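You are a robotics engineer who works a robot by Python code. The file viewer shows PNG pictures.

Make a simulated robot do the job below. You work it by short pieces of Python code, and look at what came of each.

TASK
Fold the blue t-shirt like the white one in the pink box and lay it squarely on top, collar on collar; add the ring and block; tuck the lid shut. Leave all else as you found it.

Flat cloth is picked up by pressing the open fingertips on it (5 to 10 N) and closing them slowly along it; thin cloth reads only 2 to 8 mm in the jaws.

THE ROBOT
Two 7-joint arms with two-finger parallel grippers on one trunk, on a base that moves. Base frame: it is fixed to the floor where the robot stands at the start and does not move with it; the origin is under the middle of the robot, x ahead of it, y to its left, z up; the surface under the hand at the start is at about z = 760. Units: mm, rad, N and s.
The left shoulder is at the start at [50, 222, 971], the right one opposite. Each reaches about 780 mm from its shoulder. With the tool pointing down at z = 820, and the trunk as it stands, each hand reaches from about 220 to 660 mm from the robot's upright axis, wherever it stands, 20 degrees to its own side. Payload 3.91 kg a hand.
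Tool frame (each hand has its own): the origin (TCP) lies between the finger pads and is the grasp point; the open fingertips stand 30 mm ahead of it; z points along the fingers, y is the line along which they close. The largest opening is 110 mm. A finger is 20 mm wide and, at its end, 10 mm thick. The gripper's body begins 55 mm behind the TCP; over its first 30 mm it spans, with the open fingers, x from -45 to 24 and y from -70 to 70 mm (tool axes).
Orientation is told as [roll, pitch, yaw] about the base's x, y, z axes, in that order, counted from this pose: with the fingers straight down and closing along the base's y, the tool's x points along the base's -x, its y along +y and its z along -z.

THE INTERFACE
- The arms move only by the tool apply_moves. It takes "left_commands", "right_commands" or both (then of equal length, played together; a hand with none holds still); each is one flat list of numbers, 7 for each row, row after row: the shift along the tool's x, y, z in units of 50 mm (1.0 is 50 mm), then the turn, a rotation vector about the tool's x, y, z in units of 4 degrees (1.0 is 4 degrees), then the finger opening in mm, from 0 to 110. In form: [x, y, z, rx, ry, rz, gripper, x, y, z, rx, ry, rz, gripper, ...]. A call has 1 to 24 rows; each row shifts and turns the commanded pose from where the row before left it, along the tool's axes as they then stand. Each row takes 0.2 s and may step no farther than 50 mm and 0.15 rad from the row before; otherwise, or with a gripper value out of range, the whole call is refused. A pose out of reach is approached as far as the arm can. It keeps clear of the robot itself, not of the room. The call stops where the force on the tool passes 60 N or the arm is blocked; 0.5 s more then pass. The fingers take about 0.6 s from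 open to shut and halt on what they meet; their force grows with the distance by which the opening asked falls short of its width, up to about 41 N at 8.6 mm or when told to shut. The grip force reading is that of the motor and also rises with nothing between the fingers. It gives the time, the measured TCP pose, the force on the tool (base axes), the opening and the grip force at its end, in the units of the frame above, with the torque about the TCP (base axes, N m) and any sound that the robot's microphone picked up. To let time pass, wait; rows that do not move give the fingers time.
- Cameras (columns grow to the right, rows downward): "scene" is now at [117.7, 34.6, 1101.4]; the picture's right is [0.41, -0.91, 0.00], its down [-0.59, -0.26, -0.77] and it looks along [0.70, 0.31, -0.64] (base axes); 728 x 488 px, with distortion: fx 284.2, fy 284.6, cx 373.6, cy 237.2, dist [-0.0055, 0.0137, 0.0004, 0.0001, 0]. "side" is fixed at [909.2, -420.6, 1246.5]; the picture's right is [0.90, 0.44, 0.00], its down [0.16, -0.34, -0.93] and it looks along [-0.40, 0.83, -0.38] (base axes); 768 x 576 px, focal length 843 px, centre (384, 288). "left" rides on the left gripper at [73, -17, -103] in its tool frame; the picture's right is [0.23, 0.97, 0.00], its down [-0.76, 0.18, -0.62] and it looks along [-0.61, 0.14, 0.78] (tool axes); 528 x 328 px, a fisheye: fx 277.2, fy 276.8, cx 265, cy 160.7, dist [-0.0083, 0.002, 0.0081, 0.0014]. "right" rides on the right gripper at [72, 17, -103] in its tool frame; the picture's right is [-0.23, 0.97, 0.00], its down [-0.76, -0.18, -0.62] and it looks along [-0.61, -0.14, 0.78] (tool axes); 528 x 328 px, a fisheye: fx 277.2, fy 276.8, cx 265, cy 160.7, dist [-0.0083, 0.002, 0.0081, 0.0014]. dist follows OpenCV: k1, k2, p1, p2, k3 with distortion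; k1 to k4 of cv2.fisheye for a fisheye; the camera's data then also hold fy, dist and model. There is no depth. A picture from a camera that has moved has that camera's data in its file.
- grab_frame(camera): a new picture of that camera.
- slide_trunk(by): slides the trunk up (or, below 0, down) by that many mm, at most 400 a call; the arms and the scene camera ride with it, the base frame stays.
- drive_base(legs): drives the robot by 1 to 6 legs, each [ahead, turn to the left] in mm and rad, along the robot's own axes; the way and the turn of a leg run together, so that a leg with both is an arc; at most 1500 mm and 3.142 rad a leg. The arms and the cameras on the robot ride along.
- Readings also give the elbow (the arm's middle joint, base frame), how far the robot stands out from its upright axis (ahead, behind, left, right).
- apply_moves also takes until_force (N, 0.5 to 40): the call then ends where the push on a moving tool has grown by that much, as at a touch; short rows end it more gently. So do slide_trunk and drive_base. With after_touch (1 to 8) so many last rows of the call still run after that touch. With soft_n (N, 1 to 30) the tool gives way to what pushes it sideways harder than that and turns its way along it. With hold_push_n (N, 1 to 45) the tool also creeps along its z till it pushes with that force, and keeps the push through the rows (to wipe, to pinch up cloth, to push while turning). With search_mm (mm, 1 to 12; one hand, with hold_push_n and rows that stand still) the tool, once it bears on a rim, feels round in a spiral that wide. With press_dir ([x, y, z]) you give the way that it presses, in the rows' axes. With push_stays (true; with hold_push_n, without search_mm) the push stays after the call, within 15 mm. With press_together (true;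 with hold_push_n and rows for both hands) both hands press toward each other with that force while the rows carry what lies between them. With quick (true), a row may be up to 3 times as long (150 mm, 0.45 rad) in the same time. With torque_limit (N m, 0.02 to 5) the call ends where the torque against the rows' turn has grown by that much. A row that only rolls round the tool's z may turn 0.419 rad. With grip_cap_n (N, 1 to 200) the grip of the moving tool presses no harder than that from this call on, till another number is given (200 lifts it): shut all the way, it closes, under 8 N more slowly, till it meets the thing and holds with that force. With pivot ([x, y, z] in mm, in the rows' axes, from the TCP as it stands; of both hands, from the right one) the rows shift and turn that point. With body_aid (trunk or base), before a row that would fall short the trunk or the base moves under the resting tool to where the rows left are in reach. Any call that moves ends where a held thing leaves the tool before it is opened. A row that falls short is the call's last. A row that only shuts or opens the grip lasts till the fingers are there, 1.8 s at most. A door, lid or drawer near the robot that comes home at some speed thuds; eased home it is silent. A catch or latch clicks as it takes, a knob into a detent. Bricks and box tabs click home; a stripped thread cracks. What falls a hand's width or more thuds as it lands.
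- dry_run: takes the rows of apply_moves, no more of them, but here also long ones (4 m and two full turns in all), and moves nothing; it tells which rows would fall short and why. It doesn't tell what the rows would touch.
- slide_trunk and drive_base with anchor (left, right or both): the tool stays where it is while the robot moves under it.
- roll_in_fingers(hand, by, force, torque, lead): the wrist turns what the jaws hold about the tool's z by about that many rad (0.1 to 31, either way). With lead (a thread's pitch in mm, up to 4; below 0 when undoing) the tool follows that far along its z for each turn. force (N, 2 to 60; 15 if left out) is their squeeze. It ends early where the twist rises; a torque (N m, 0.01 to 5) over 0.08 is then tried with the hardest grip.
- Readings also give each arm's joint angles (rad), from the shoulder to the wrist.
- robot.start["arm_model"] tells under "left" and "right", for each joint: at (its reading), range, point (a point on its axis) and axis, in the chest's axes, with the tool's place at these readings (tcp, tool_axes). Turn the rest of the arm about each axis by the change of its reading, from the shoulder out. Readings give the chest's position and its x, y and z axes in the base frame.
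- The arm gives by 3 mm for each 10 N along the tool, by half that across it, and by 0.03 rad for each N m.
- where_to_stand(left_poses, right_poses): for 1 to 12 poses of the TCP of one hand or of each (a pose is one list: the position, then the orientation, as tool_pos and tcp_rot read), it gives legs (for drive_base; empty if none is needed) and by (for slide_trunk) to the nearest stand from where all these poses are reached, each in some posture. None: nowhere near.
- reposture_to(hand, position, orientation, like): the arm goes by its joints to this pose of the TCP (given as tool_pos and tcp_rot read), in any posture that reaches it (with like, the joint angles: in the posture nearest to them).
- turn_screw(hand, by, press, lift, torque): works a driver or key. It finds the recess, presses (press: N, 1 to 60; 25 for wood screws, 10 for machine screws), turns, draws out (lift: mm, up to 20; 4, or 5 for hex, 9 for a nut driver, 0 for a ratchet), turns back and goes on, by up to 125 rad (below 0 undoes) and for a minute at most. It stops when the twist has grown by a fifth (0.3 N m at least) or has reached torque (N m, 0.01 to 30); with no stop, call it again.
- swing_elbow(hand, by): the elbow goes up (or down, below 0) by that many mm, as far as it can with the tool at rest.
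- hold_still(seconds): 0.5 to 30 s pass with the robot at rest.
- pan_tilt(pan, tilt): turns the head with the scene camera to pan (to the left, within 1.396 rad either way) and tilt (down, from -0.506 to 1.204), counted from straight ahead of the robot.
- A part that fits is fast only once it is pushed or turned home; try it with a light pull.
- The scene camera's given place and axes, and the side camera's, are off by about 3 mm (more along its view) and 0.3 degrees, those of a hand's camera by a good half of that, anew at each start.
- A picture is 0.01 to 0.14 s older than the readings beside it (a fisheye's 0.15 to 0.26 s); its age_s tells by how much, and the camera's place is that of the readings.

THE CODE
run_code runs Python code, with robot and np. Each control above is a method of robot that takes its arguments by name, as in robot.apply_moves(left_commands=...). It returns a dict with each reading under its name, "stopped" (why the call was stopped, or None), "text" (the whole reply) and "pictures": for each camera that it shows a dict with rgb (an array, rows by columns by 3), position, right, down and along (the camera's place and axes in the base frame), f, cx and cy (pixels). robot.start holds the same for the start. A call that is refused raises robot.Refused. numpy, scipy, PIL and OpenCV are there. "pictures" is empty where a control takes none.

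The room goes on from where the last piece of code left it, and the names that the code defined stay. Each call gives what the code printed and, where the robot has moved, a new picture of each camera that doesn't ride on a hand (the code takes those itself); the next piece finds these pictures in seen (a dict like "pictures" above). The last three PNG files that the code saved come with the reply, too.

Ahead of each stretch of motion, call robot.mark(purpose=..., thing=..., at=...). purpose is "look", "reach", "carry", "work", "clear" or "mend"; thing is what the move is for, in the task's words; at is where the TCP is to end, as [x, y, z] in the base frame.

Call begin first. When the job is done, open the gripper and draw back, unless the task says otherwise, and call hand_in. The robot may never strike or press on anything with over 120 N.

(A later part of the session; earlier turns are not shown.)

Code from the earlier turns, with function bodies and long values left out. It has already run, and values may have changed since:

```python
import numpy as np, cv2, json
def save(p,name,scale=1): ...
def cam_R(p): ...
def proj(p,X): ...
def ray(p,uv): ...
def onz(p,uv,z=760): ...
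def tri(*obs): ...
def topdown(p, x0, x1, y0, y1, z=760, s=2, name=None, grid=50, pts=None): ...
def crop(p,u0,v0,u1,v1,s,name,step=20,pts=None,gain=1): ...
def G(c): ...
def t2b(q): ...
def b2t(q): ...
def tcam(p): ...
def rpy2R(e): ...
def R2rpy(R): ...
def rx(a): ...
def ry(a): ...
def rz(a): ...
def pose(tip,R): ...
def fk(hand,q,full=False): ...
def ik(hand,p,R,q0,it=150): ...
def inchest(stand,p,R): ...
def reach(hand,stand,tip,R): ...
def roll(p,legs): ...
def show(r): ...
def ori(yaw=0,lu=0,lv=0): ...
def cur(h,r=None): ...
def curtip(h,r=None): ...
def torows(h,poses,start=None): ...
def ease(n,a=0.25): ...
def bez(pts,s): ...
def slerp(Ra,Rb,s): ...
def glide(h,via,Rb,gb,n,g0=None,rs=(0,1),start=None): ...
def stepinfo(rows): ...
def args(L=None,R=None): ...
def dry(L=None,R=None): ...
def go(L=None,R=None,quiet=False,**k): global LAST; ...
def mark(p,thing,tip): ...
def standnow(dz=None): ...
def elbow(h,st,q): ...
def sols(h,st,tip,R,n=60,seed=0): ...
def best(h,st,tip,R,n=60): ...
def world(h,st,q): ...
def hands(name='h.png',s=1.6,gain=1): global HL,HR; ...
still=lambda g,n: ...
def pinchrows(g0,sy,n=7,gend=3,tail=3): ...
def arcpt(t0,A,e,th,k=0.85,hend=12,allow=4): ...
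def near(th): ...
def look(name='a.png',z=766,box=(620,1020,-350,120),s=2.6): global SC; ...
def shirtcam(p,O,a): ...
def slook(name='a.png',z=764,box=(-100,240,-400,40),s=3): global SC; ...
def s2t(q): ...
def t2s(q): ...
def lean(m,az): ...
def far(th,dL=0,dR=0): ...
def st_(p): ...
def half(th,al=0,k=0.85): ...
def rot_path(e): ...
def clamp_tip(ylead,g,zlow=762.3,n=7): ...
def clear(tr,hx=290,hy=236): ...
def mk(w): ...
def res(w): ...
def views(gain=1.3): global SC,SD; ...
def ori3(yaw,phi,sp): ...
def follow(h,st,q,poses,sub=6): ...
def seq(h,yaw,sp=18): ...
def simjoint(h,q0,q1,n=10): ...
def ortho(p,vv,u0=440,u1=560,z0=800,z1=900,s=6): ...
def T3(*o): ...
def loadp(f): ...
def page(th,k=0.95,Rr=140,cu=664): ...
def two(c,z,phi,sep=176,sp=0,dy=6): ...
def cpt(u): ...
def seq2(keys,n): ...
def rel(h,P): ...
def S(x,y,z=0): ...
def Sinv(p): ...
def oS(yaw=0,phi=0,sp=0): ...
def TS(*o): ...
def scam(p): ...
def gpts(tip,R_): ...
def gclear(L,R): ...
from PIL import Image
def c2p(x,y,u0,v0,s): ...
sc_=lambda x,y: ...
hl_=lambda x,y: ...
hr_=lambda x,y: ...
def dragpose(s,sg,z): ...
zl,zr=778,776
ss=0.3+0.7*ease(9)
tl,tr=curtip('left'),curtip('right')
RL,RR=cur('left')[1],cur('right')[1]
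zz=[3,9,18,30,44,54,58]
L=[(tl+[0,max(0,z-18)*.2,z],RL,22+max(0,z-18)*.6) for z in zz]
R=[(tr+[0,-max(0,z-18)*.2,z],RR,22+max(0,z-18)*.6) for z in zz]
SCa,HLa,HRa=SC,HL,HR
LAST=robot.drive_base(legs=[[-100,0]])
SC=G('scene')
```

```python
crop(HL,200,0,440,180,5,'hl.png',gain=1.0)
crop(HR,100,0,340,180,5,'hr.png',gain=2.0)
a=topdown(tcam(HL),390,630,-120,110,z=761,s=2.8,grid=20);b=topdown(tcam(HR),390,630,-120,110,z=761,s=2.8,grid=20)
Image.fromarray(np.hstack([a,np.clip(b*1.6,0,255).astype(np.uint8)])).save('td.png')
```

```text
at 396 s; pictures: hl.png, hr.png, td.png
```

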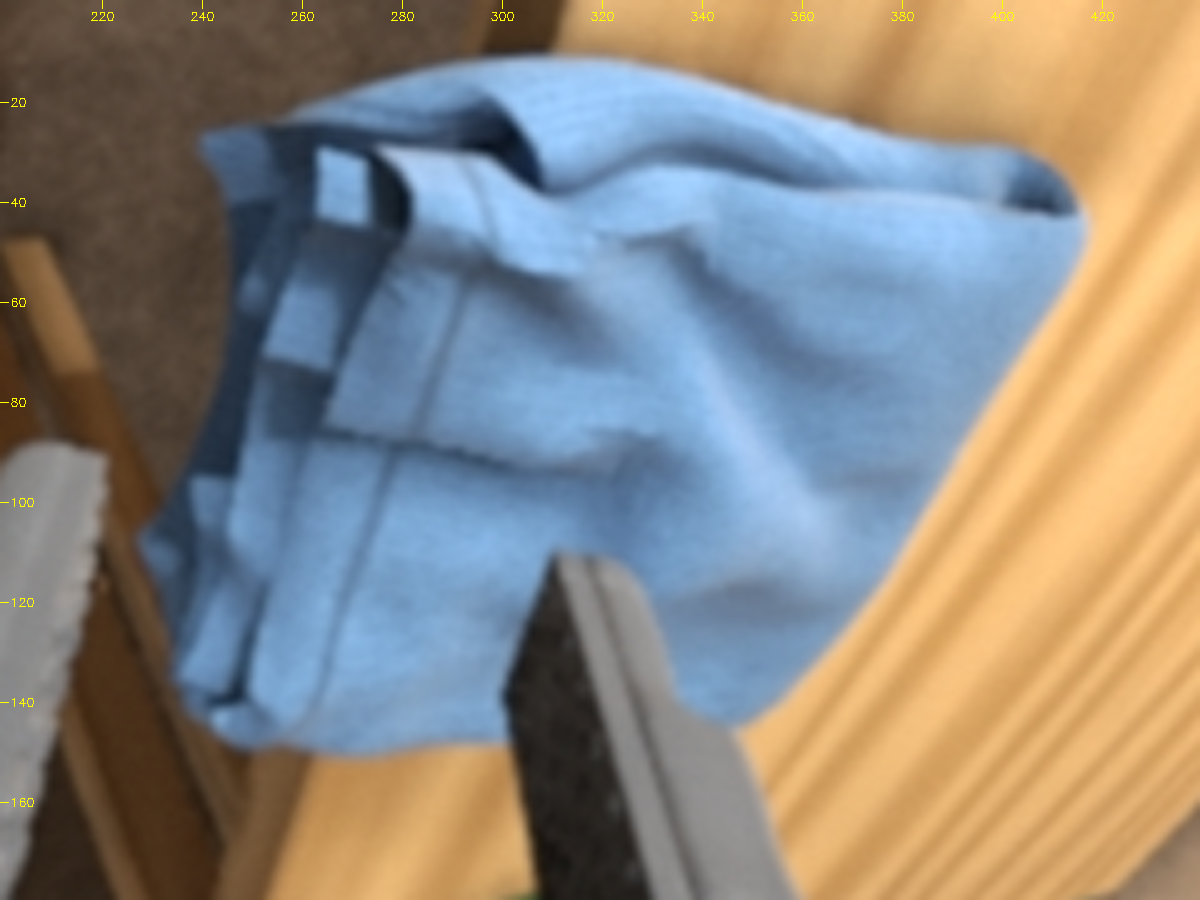

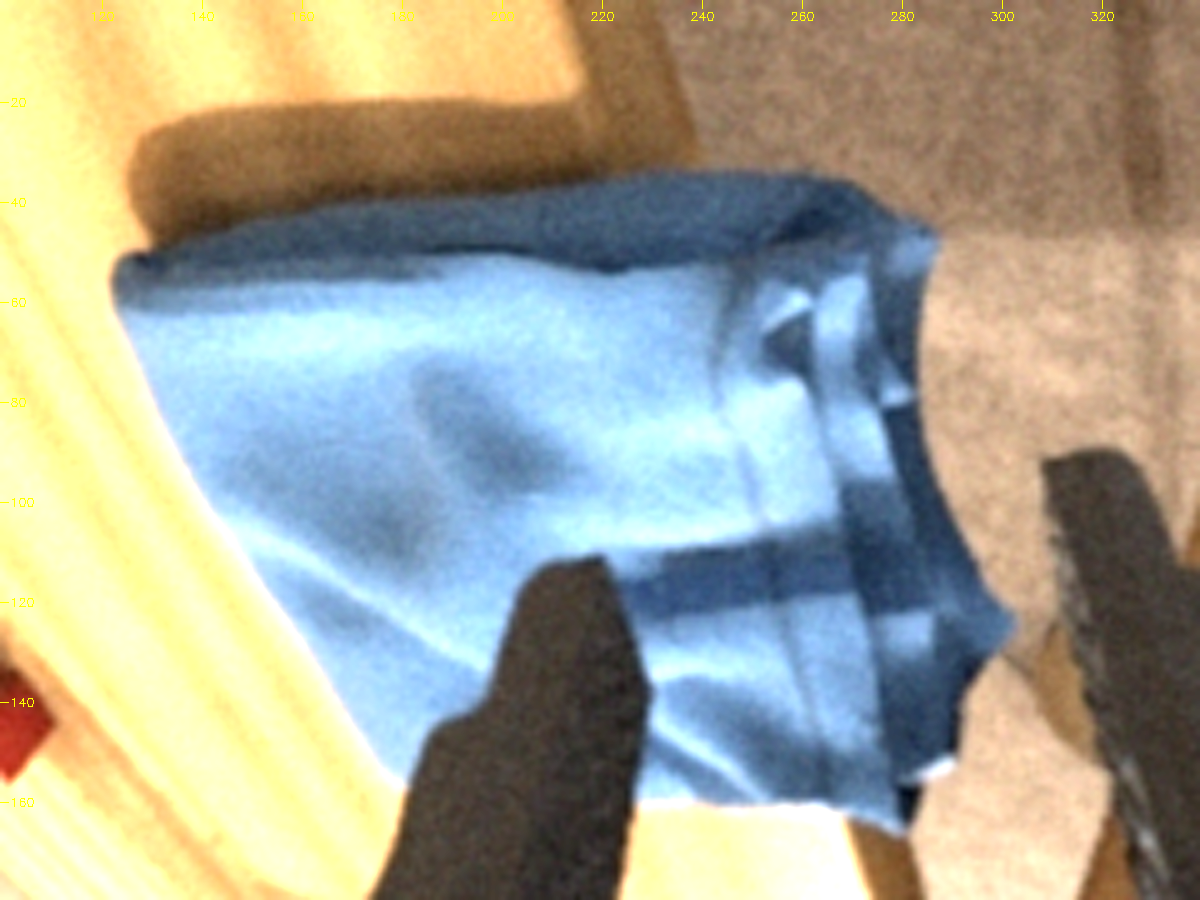

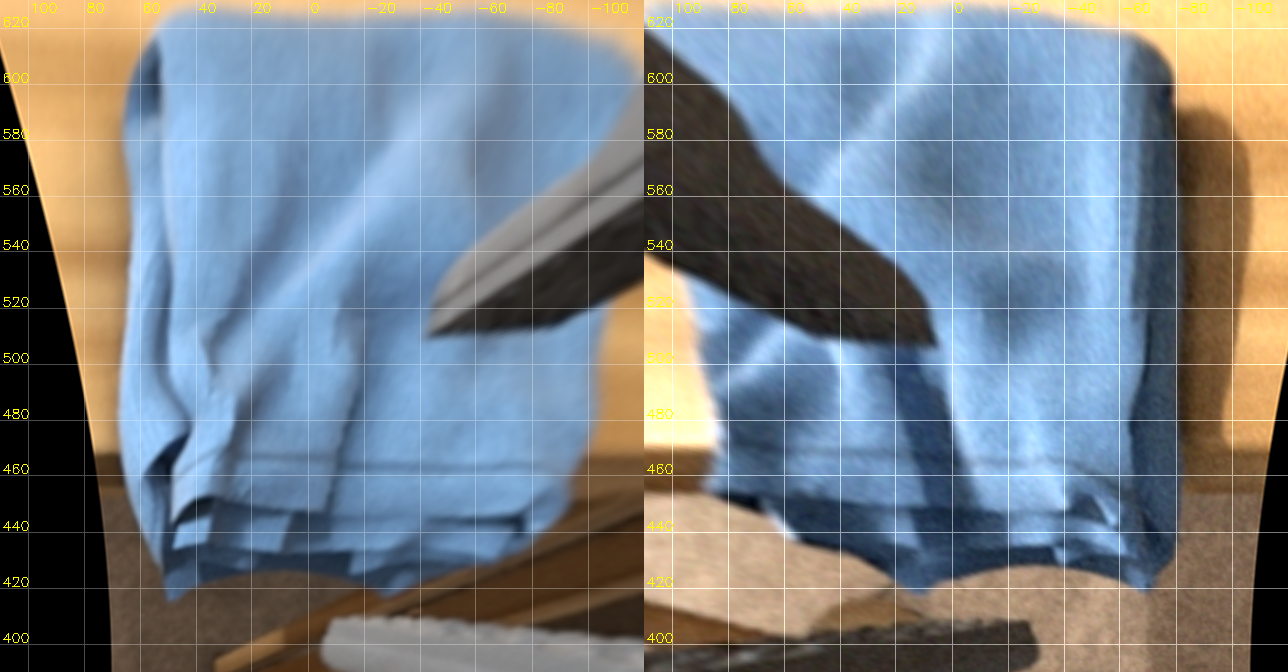

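```python
sc_=lambda x,y:(SC,c2p(x,y,320,170,7)); sa_=lambda x,y:(SCa,c2p(x,y,320,190,7)); hl_=lambda x,y:(HL,c2p(x,y,200,0,5)); hr_=lambda x,y:(HR,c2p(x,y,100,0,5))
print('neckL',T3(sc_(303,606),sa_(297,802),hl_(200,138),hr_(1017,628)))
print('neckR',T3(sc_(645,627),sa_(680,828),hl_(138,540),hr_(940,240)))
print('flap R',T3(sc_(550,580),sa_(575,778),hl_(192,480),hr_(915,402)))
print('hem pleat',T3(sc_(452,493),sa_(462,690),hl_(325,428),hr_(862,595)))
print('hemL',T3(sa_(228,660),hl_(378,147),hr_(903,835)))
# table edge
def edgepts(p,pts): 
    return [np.round(b2t(onz(p,[q],761)[0]),1).tolist() for q in pts]
print(edgepts(HL,[c2p(560,30,200,0,5),c2p(300,790,200,0,5),c2p(275,880,200,0,5)]))
print(edgepts(HR,[c2p(570,20,100,0,5),c2p(595,140,100,0,5),c2p(850,840,100,0,5)]))
print(edgepts(SCa,[c2p(50,580,320,190,7),c2p(170,588,320,190,7),c2p(850,632,320,190,7)]))
crop(SC,250,190,520,270,5,'c.png',gain=1.3,pts=[t2b([473,v,761]) for v in range(-200,200,25)])
SD=G('side');crop(SD,40,440,340,576,4,'s.png',pts=[t2b([473,v,761]) for v in range(-0,300,25)])
```

```text
neckL (array([428.,  37., 738.]), ([1.7, 1.9, 3.3, 0.4],))
neckR (array([430., -55., 736.]), ([2.2, 1.8, 3.1, 1.3],))
flap R (array([435., -29., 749.]), ([1.8, 1.9, 3.6, 0.7],))
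hem pleat (array([444.,  -1., 771.]), ([2.2, 1.4, 2.2, 1.7],))
hemL (array([439.,  54., 781.]), ([4.4, 6.2, 3.0],))
[[468.5, 71.6, 761.0], [466.8, -111.6, 761.0], [468.1, -148.4, 761.0]]
[[469.2, -110.0, 761.0], [472.2, -88.8, 761.0], [470.3, 94.6, 761.0]]
[[472.1, 101.0, 761.0], [472.4, 71.2, 761.0], [474.1, -94.7, 761.0]]
at 396 s; pictures: c.png, s.png
```

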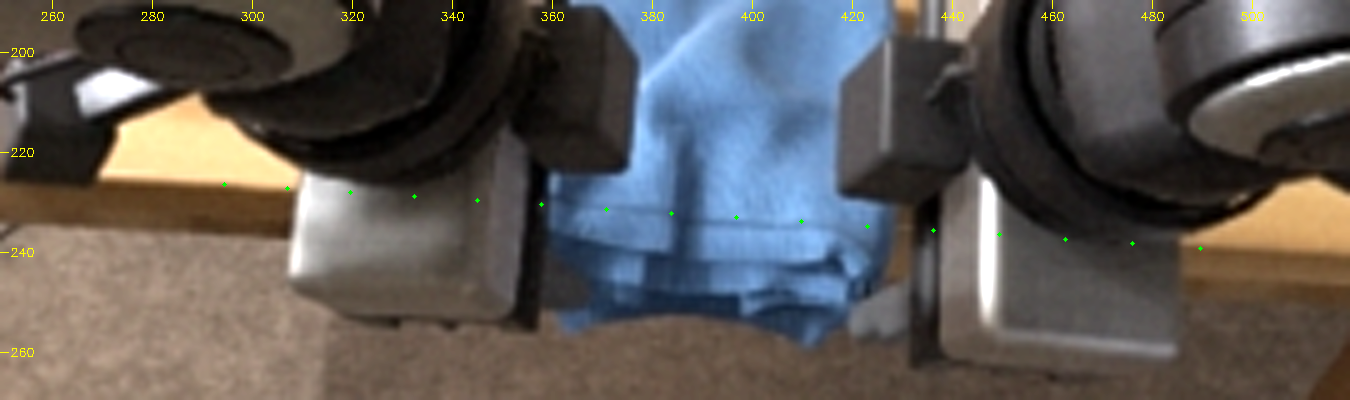

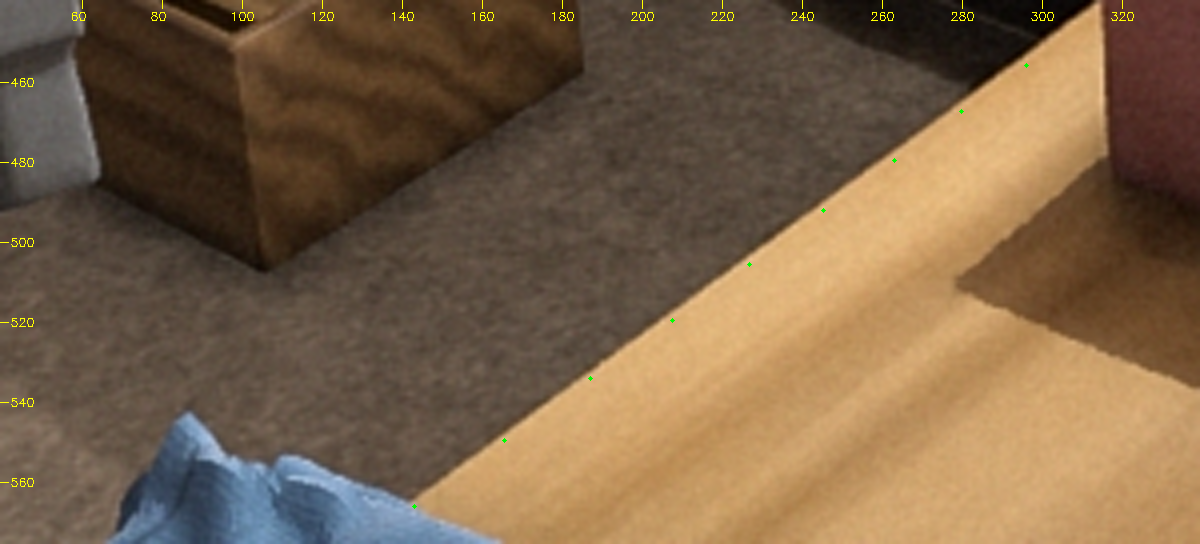

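```python
vc=-8.5
RLg,RRg=ori3(-90,90,-12),ori3(90,90,12)
print(np.round(b2t(RLg[:,2]),2),np.round(b2t(RLg[:,1]),2),np.round(b2t(RLg[:,0]),2))
L=glide('left',[(385,vc+56,815),(385,vc+61,765),(408,vc+56,762)],RLg,82,14,rs=(0,.92))
R=glide('right',[(385,vc-58,815),(385,vc-61,765),(408,vc-56,762)],RRg,82,14,rs=(0,.92))
print(gclear(L,R));dry(L,R)
st=standnow();qL=np.array(LAST['left_joint angles']);qR=np.array(LAST['right_joint angles'])
for h,P,q in(('left',L,qL),('right',R,qR)):
    o=follow(h,st,q,P[::3]+[P[-1]]);print(h,o[-1])
```

```text
[ 1.  -0.2 -0. ] [0. 0. 1.] [ 0.2  1.  -0. ]
[36, 38, 40, 43, 46, 48, 50, 52, 53, 53, 52, 50, 49, 48]
{'left_commands': (np.float64(11.7), np.float64(0.118)), 'right_commands': (np.float64(11.2), np.float64(0.118))}
every row is in reach
left ([0.22, 0.58, -1.33, 1.95, -1.3, -1.02, 0.15], np.float64(0.0), np.float64(0.0), [91.0, 357.0, 817.0])
right ([0.07, 0.59, -1.21, 1.99, -1.36, -1.11, 0.12], np.float64(0.0), np.float64(0.0), [117.0, -384.0, 813.0])
at 396 s; pictures: scene, side
```

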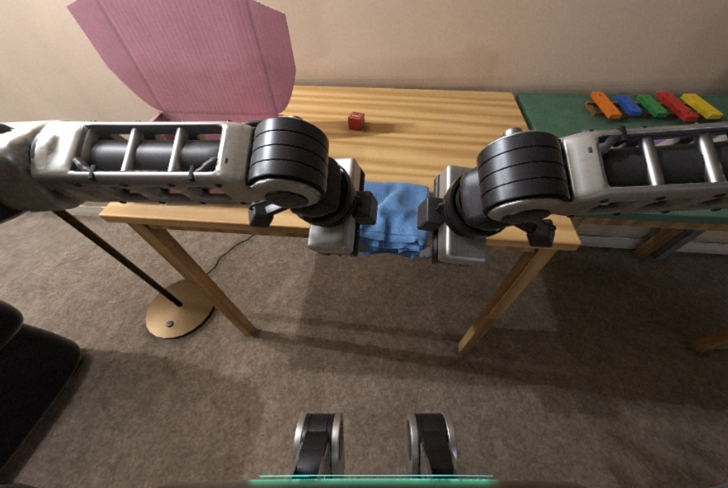

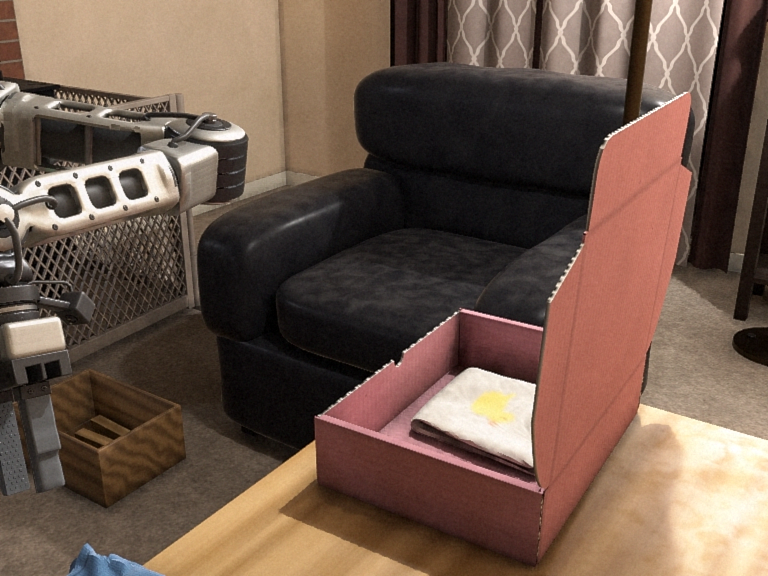

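```python
mark('reach','blue t-shirt',(465,vc+44,765))
go(L,R)
hands('hh.png',1.3,1.5);SC=G('scene')
crop(SC,320,170,460,310,7,'c.png',gain=1.3)
```

```text
t 398.8 stopped None
left tip [407.8  47.2 762. ] z [0.98, -0.21, -0.0] y [0.0, 0.0, 1.0] F [-4.2 -0.2 -2. ] gap 81.9 gf 0.0 elb [237.  345.3 894. ]
right tip [407.2 -64.1 762.3] z [0.98, 0.21, -0.0] y [-0.0, 0.0, -1.0] F [-0.3 -1.3 -2.2] gap 81.9 gf 0.1 elb [ 272.9 -360.2  880. ]
stand [  8.5 -19.2] 4.82 chest z 1069.8
at 399 s; pictures: scene, side, hh.png, c.png
```

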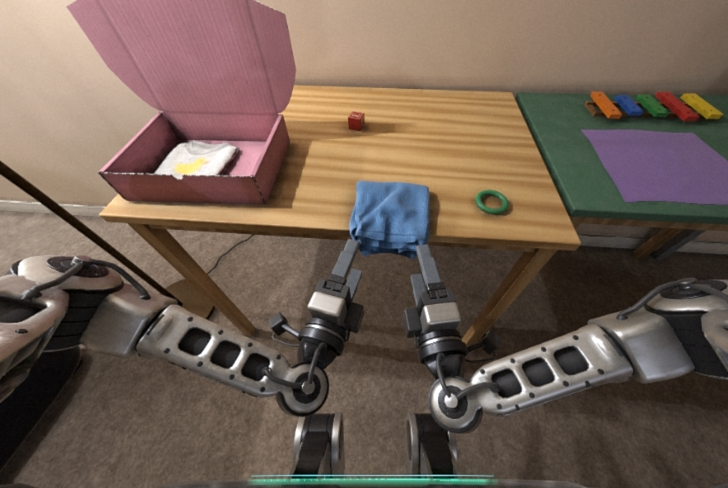

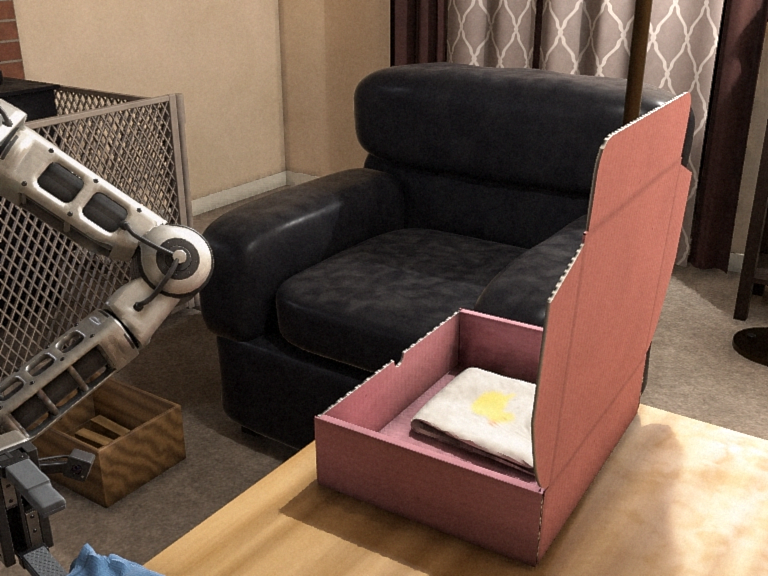

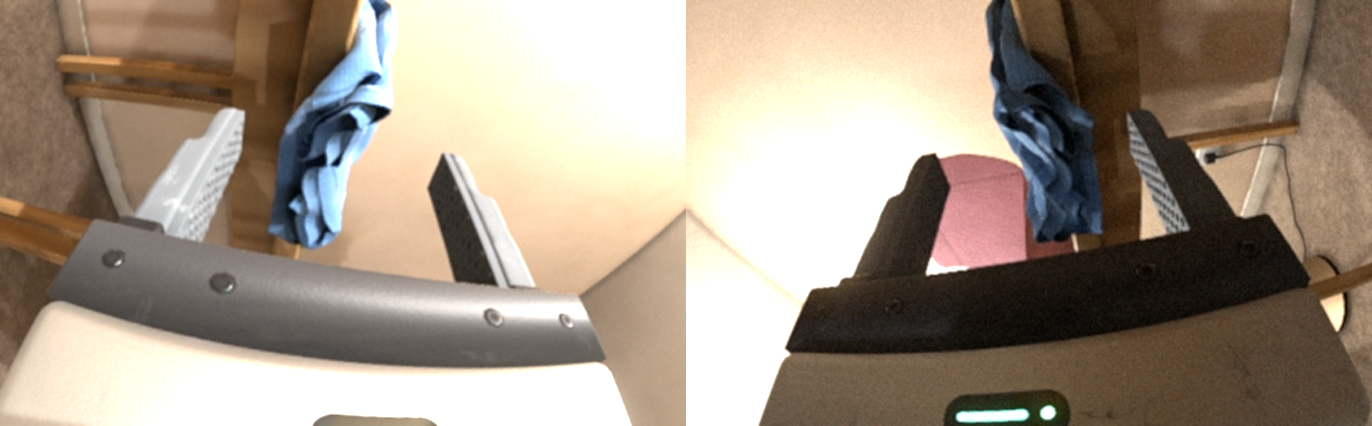

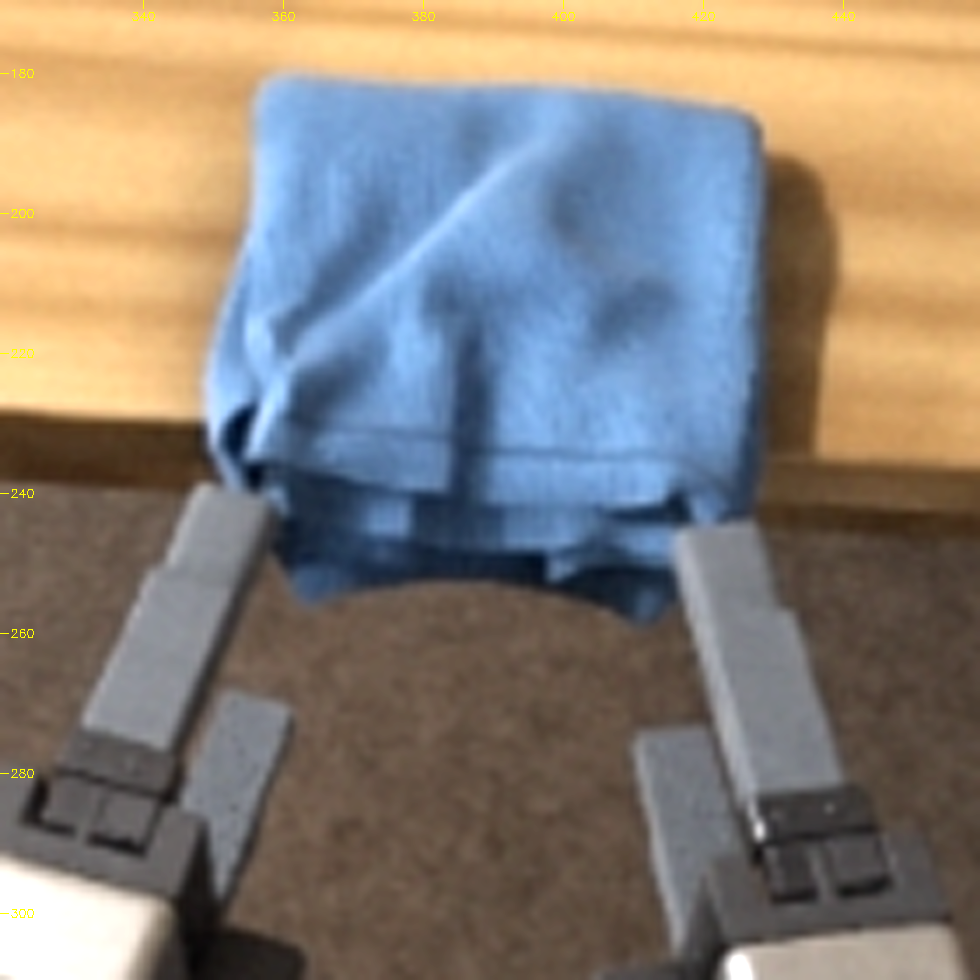

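```python
e=ease(7)
L=[(np.array([408,vc+56,762])+np.array([56,-12,1.5])*k,RLg,82-6*k) for k in e]
R=[(np.array([408,vc-56,762])+np.array([56.5,12,1.5])*k,RRg,82-6*k) for k in e]
print(gclear(L,R))
go(L,R)
hands('h1.png',1.3,1.3)
SC=G('scene');crop(SC,320,170,460,310,7,'c.png',gain=1.3)
```

```text
[47, 43, 39, 34, 29, 26, 24]
t 400.7 stopped None
left tip [464.3  35.8 763.4] z [0.98, -0.21, -0.0] y [0.0, 0.0, 1.0] F [-2.2 -1.1 -1.3] gap 76.0 gf 0.1 elb [250.8 334.3 903. ]
right tip [464.8 -52.2 762.9] z [0.98, 0.21, -0.0] y [-0.0, 0.0, -1.0] F [-0.3 -0.   0.3] gap 75.8 gf 0.1 elb [ 287.2 -354.   891. ]
stand [  8.5 -19.2] 4.82 chest z 1069.8
at 401 s; pictures: scene, side, h1.png, c.png
```

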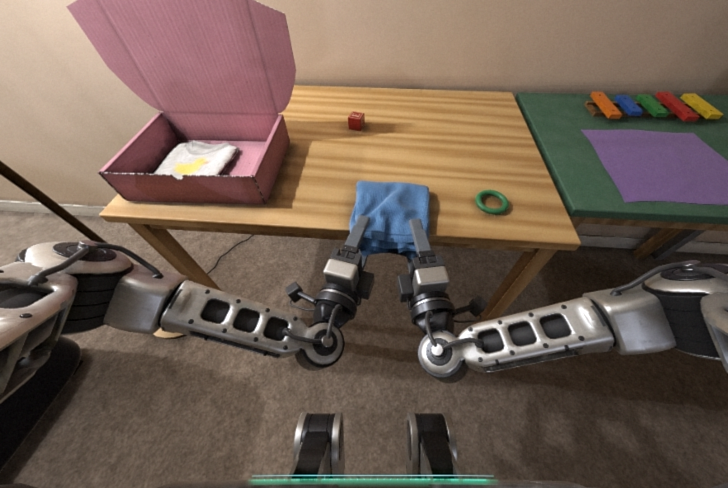

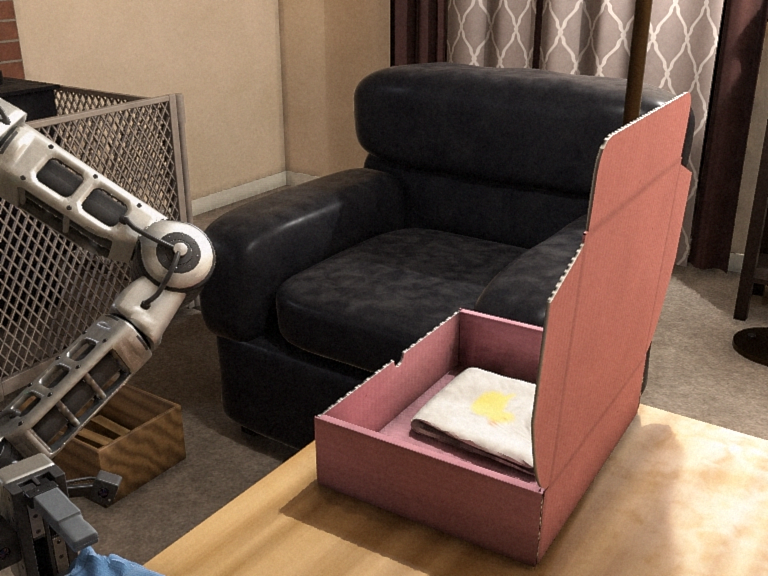

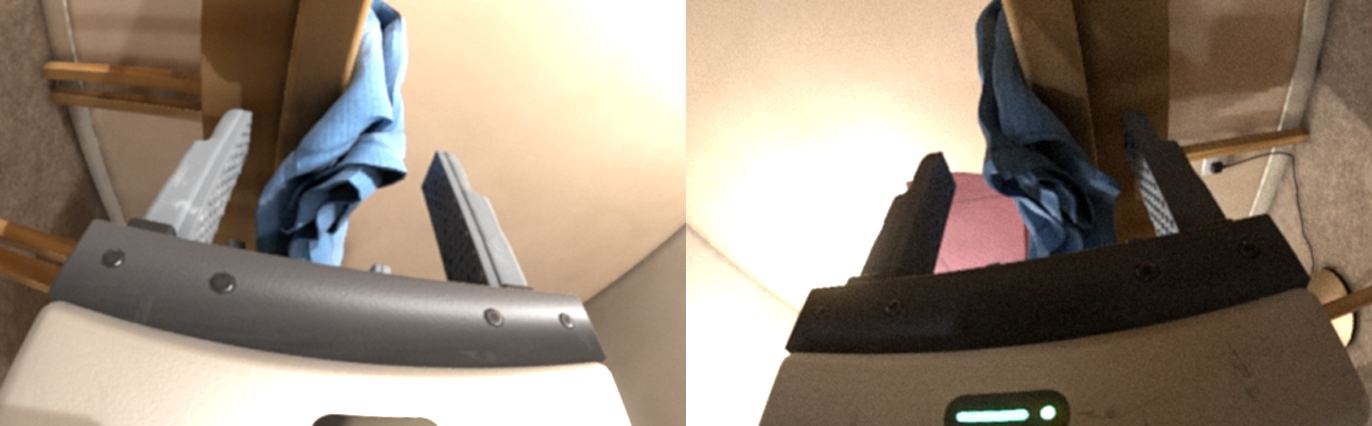

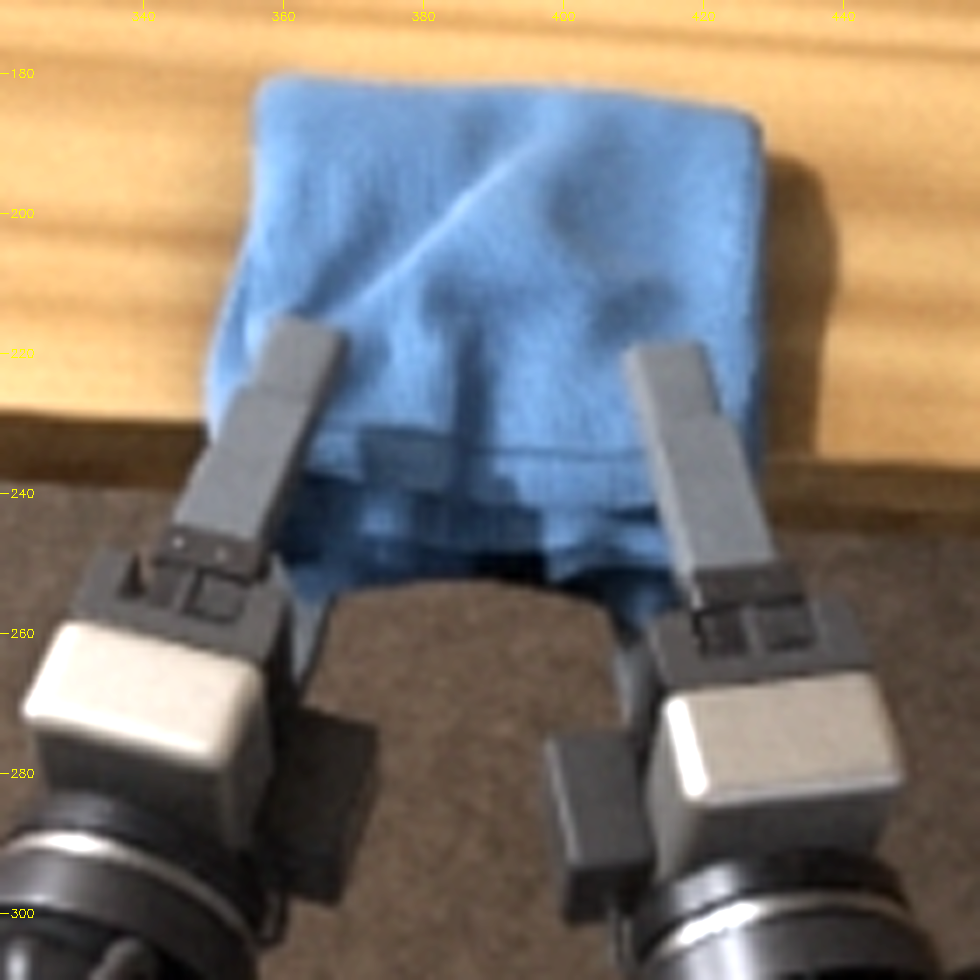

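```python
gz=[(62,767),(48,771),(36,773),(24,773),(12,773),(0,773.3),(0,773.6),(0,774)]
L=[(np.array([464.5,vc+44,z]),RLg,g) for g,z in gz];R=[(np.array([465,vc-44,z]),RRg,g) for g,z in gz]
go(L,R)
hands('h1.png',1.3,1.3)
SC=G('scene');crop(SC,320,170,460,310,7,'c.png',gain=1.3)
```

```text
t 403.1 stopped None
left tip [464.4  35.5 773.7] z [0.98, -0.21, 0.0] y [-0.0, -0.0, 1.0] F [-3.1 -1.3 -3.1] gap 6.1 gf 23.0 elb [255.5 337.  910. ]
right tip [465.1 -53.  773.8] z [0.98, 0.21, 0.0] y [0.0, 0.0, -1.0] F [0.8 1.5 0.4] gap 6.5 gf 24.4 elb [ 291.4 -355.4  898. ]
stand [  8.5 -19.2] 4.82 chest z 1069.3
at 405 s; pictures: scene, side, h1.png, c.png
```

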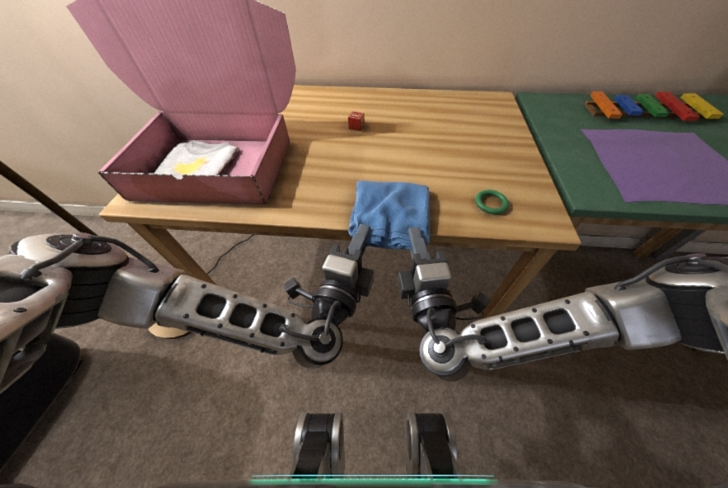

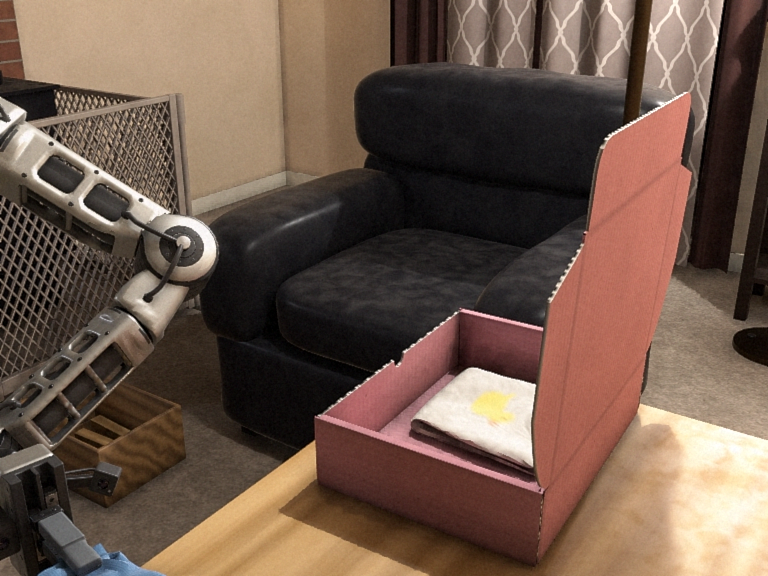

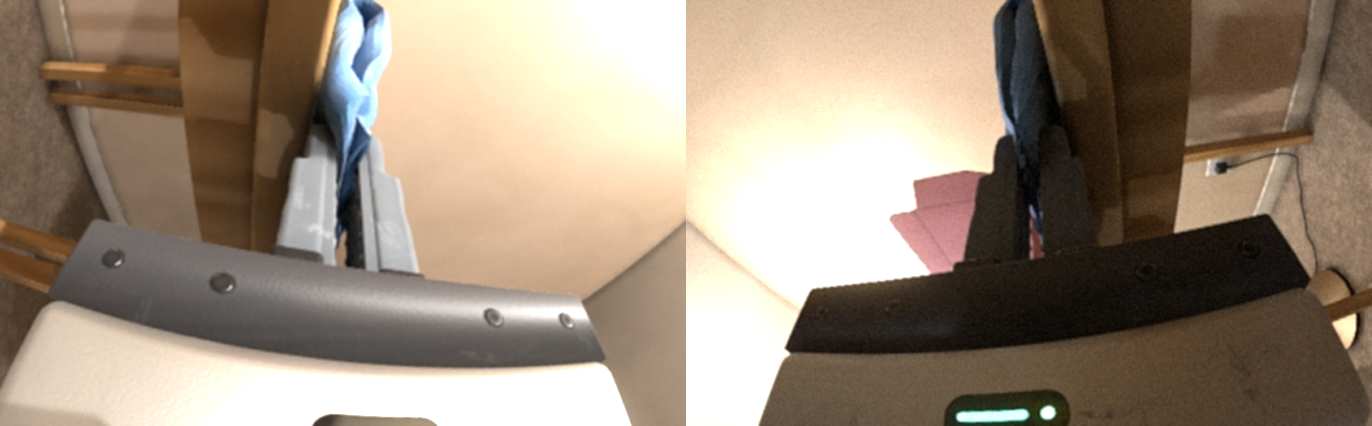

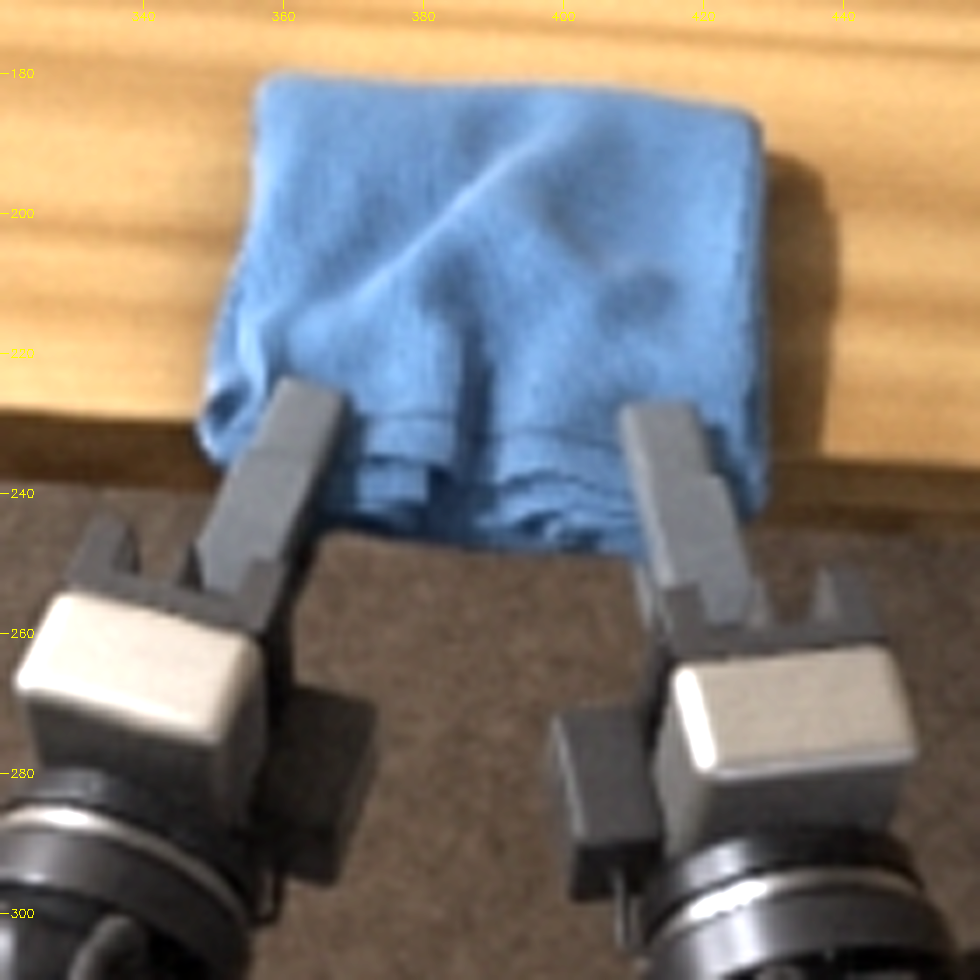

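```python
def avg(cam,n=4):
    ps=[G(cam) for i in range(n)];p=dict(ps[0]);p['rgb']=np.mean([q['rgb'].astype(float) for q in ps],0).round().astype(np.uint8);return p
SC=avg('scene');SD=avg('side')
crop(SC,90,90,310,220,6,'c.png',gain=1.2)
crop(SD,300,280,660,576,3.6,'s.png',gain=1.2)
```

```text
at 410 s; pictures: c.png, s.png
```

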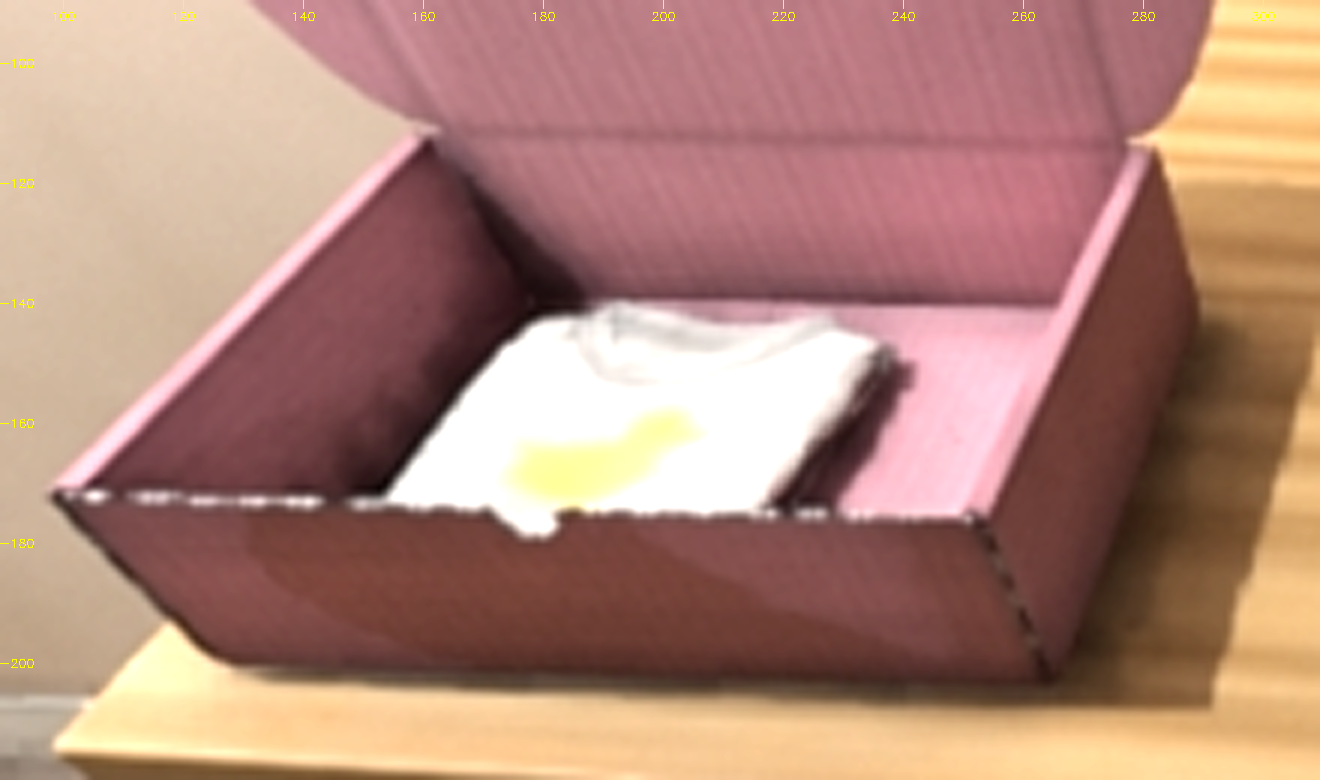

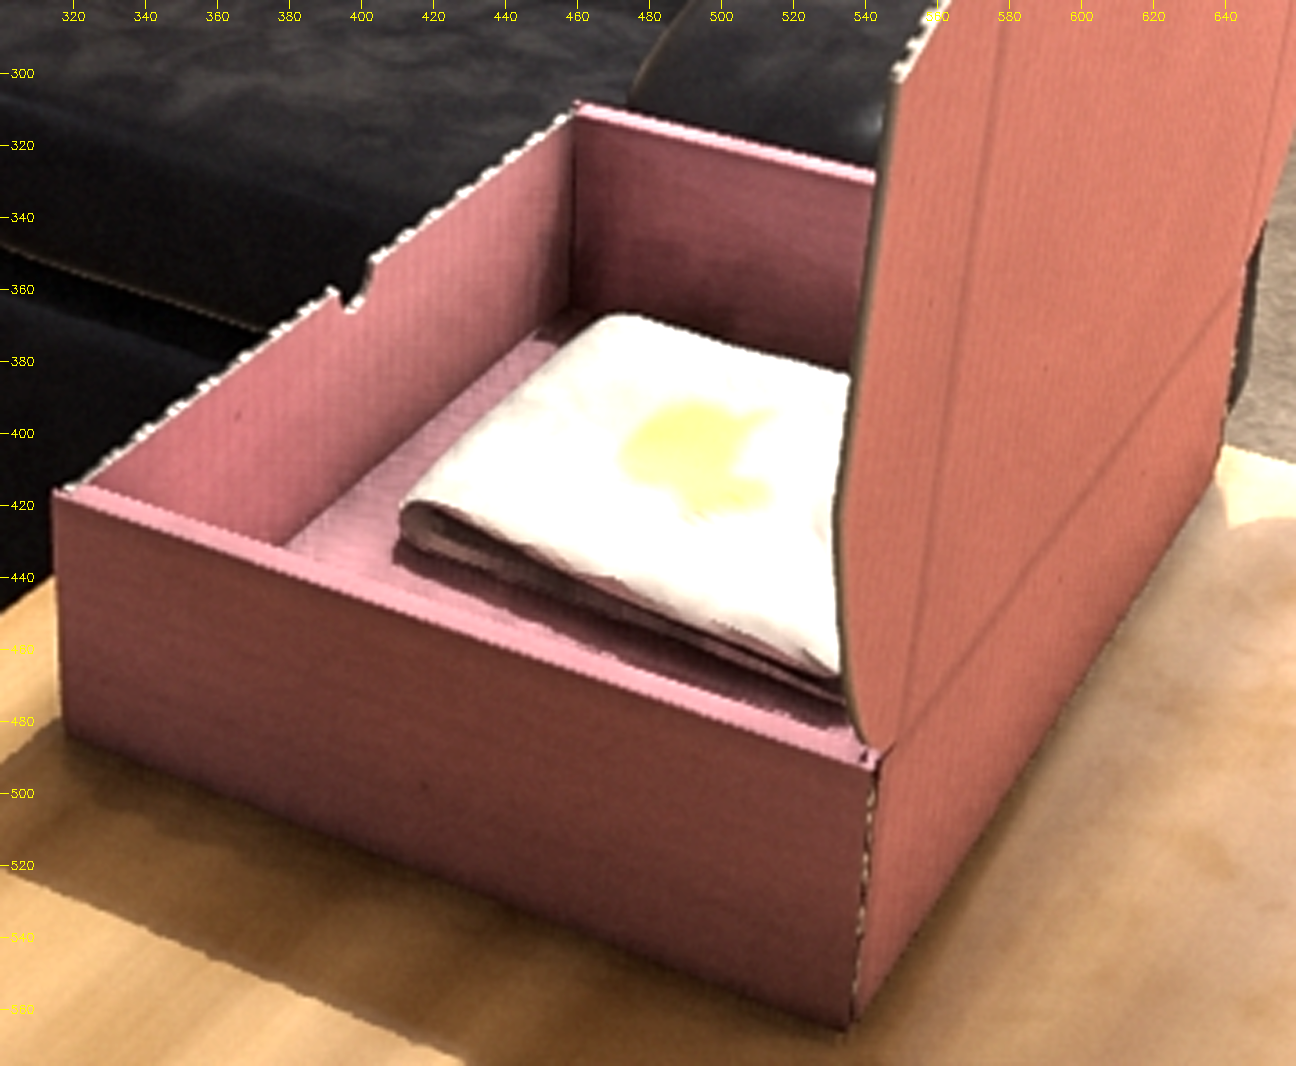

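```python
sc_=lambda x,y:(SC,c2p(x,y,90,90,6)); sd_=lambda x,y:(SD,c2p(x,y,300,280,3.6))
print('FL top',T3(sc_(52,492),sd_(576,100)))
print('FR top',T3(sc_(992,520),sd_(52,492)))
print('BR top',T3(sc_(1158,147),sd_(878,766)))
print('FR bot',T3(sc_(1056,680),sd_(64,738)))
print('BR bot',T3(sc_(1200,315),sd_(850,1032)))
print('BL top scene',b2t(onz(SC,[c2p(420,131,90,90,6)],838)[0]))
print('notch',T3(sc_(535,535),sd_(350,310)))
print('duck beak',T3(sc_(703,432),sd_(700,518)))
for n,q in dict(neckL=(612,303),neckR=(830,318),shR=(892,348),shL=(535,320),edgeL=(388,500),edgeR=(770,505)).items(): print(n,b2t(onz(SC,[c2p(*q,90,90,6)],784)[0]))
for n,q in dict(foldR=(402,508),foldL=(612,316),sideR=(835,672)).items(): print(n,b2t(onz(SD,[c2p(*q,300,280,3.6)],782)[0]))
a=topdown(tcam(SC),490,780,230,580,z=784,s=2,grid=20);b=topdown(tcam(SD),490,780,230,580,z=784,s=2,grid=20)
Image.fromarray(np.hstack([a,b])).save('td.png')
crop(SC,50,0,330,130,4.5,'c.png');crop(SD,520,70,720,330,4,'s.png')
```

```text
FL top (array([510., 541., 840.]), ([0.5, 0.5],))
FR top (array([523., 246., 839.]), ([0.0, 0.0],))
BR top (array([748., 259., 838.]), ([0.1, 0.1],))
FR bot (array([525., 247., 765.]), ([2.2, 2.2],))
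BR bot (array([747., 259., 764.]), ([0.5, 0.5],))
BL top scene [734.9 552.6 838. ]
notch (array([516., 396., 827.]), ([1.1, 1.1],))
duck beak (array([627., 413., 784.]), ([0.6, 0.6],))
neckL [706.1 488.6 784. ]
neckR [703.6 395.8 784. ]
shR [685.6 362.9 784. ]
shL [691.7 513.5 784. ]
edgeL [578.3 508.6 784. ]
edgeR [587.6 370.1 784. ]
foldR [551.6 370.  782. ]
foldL [543.4 510.5 782. ]
sideR [691.9 365.  782. ]
at 410 s; pictures: td.png, c.png, s.png
```

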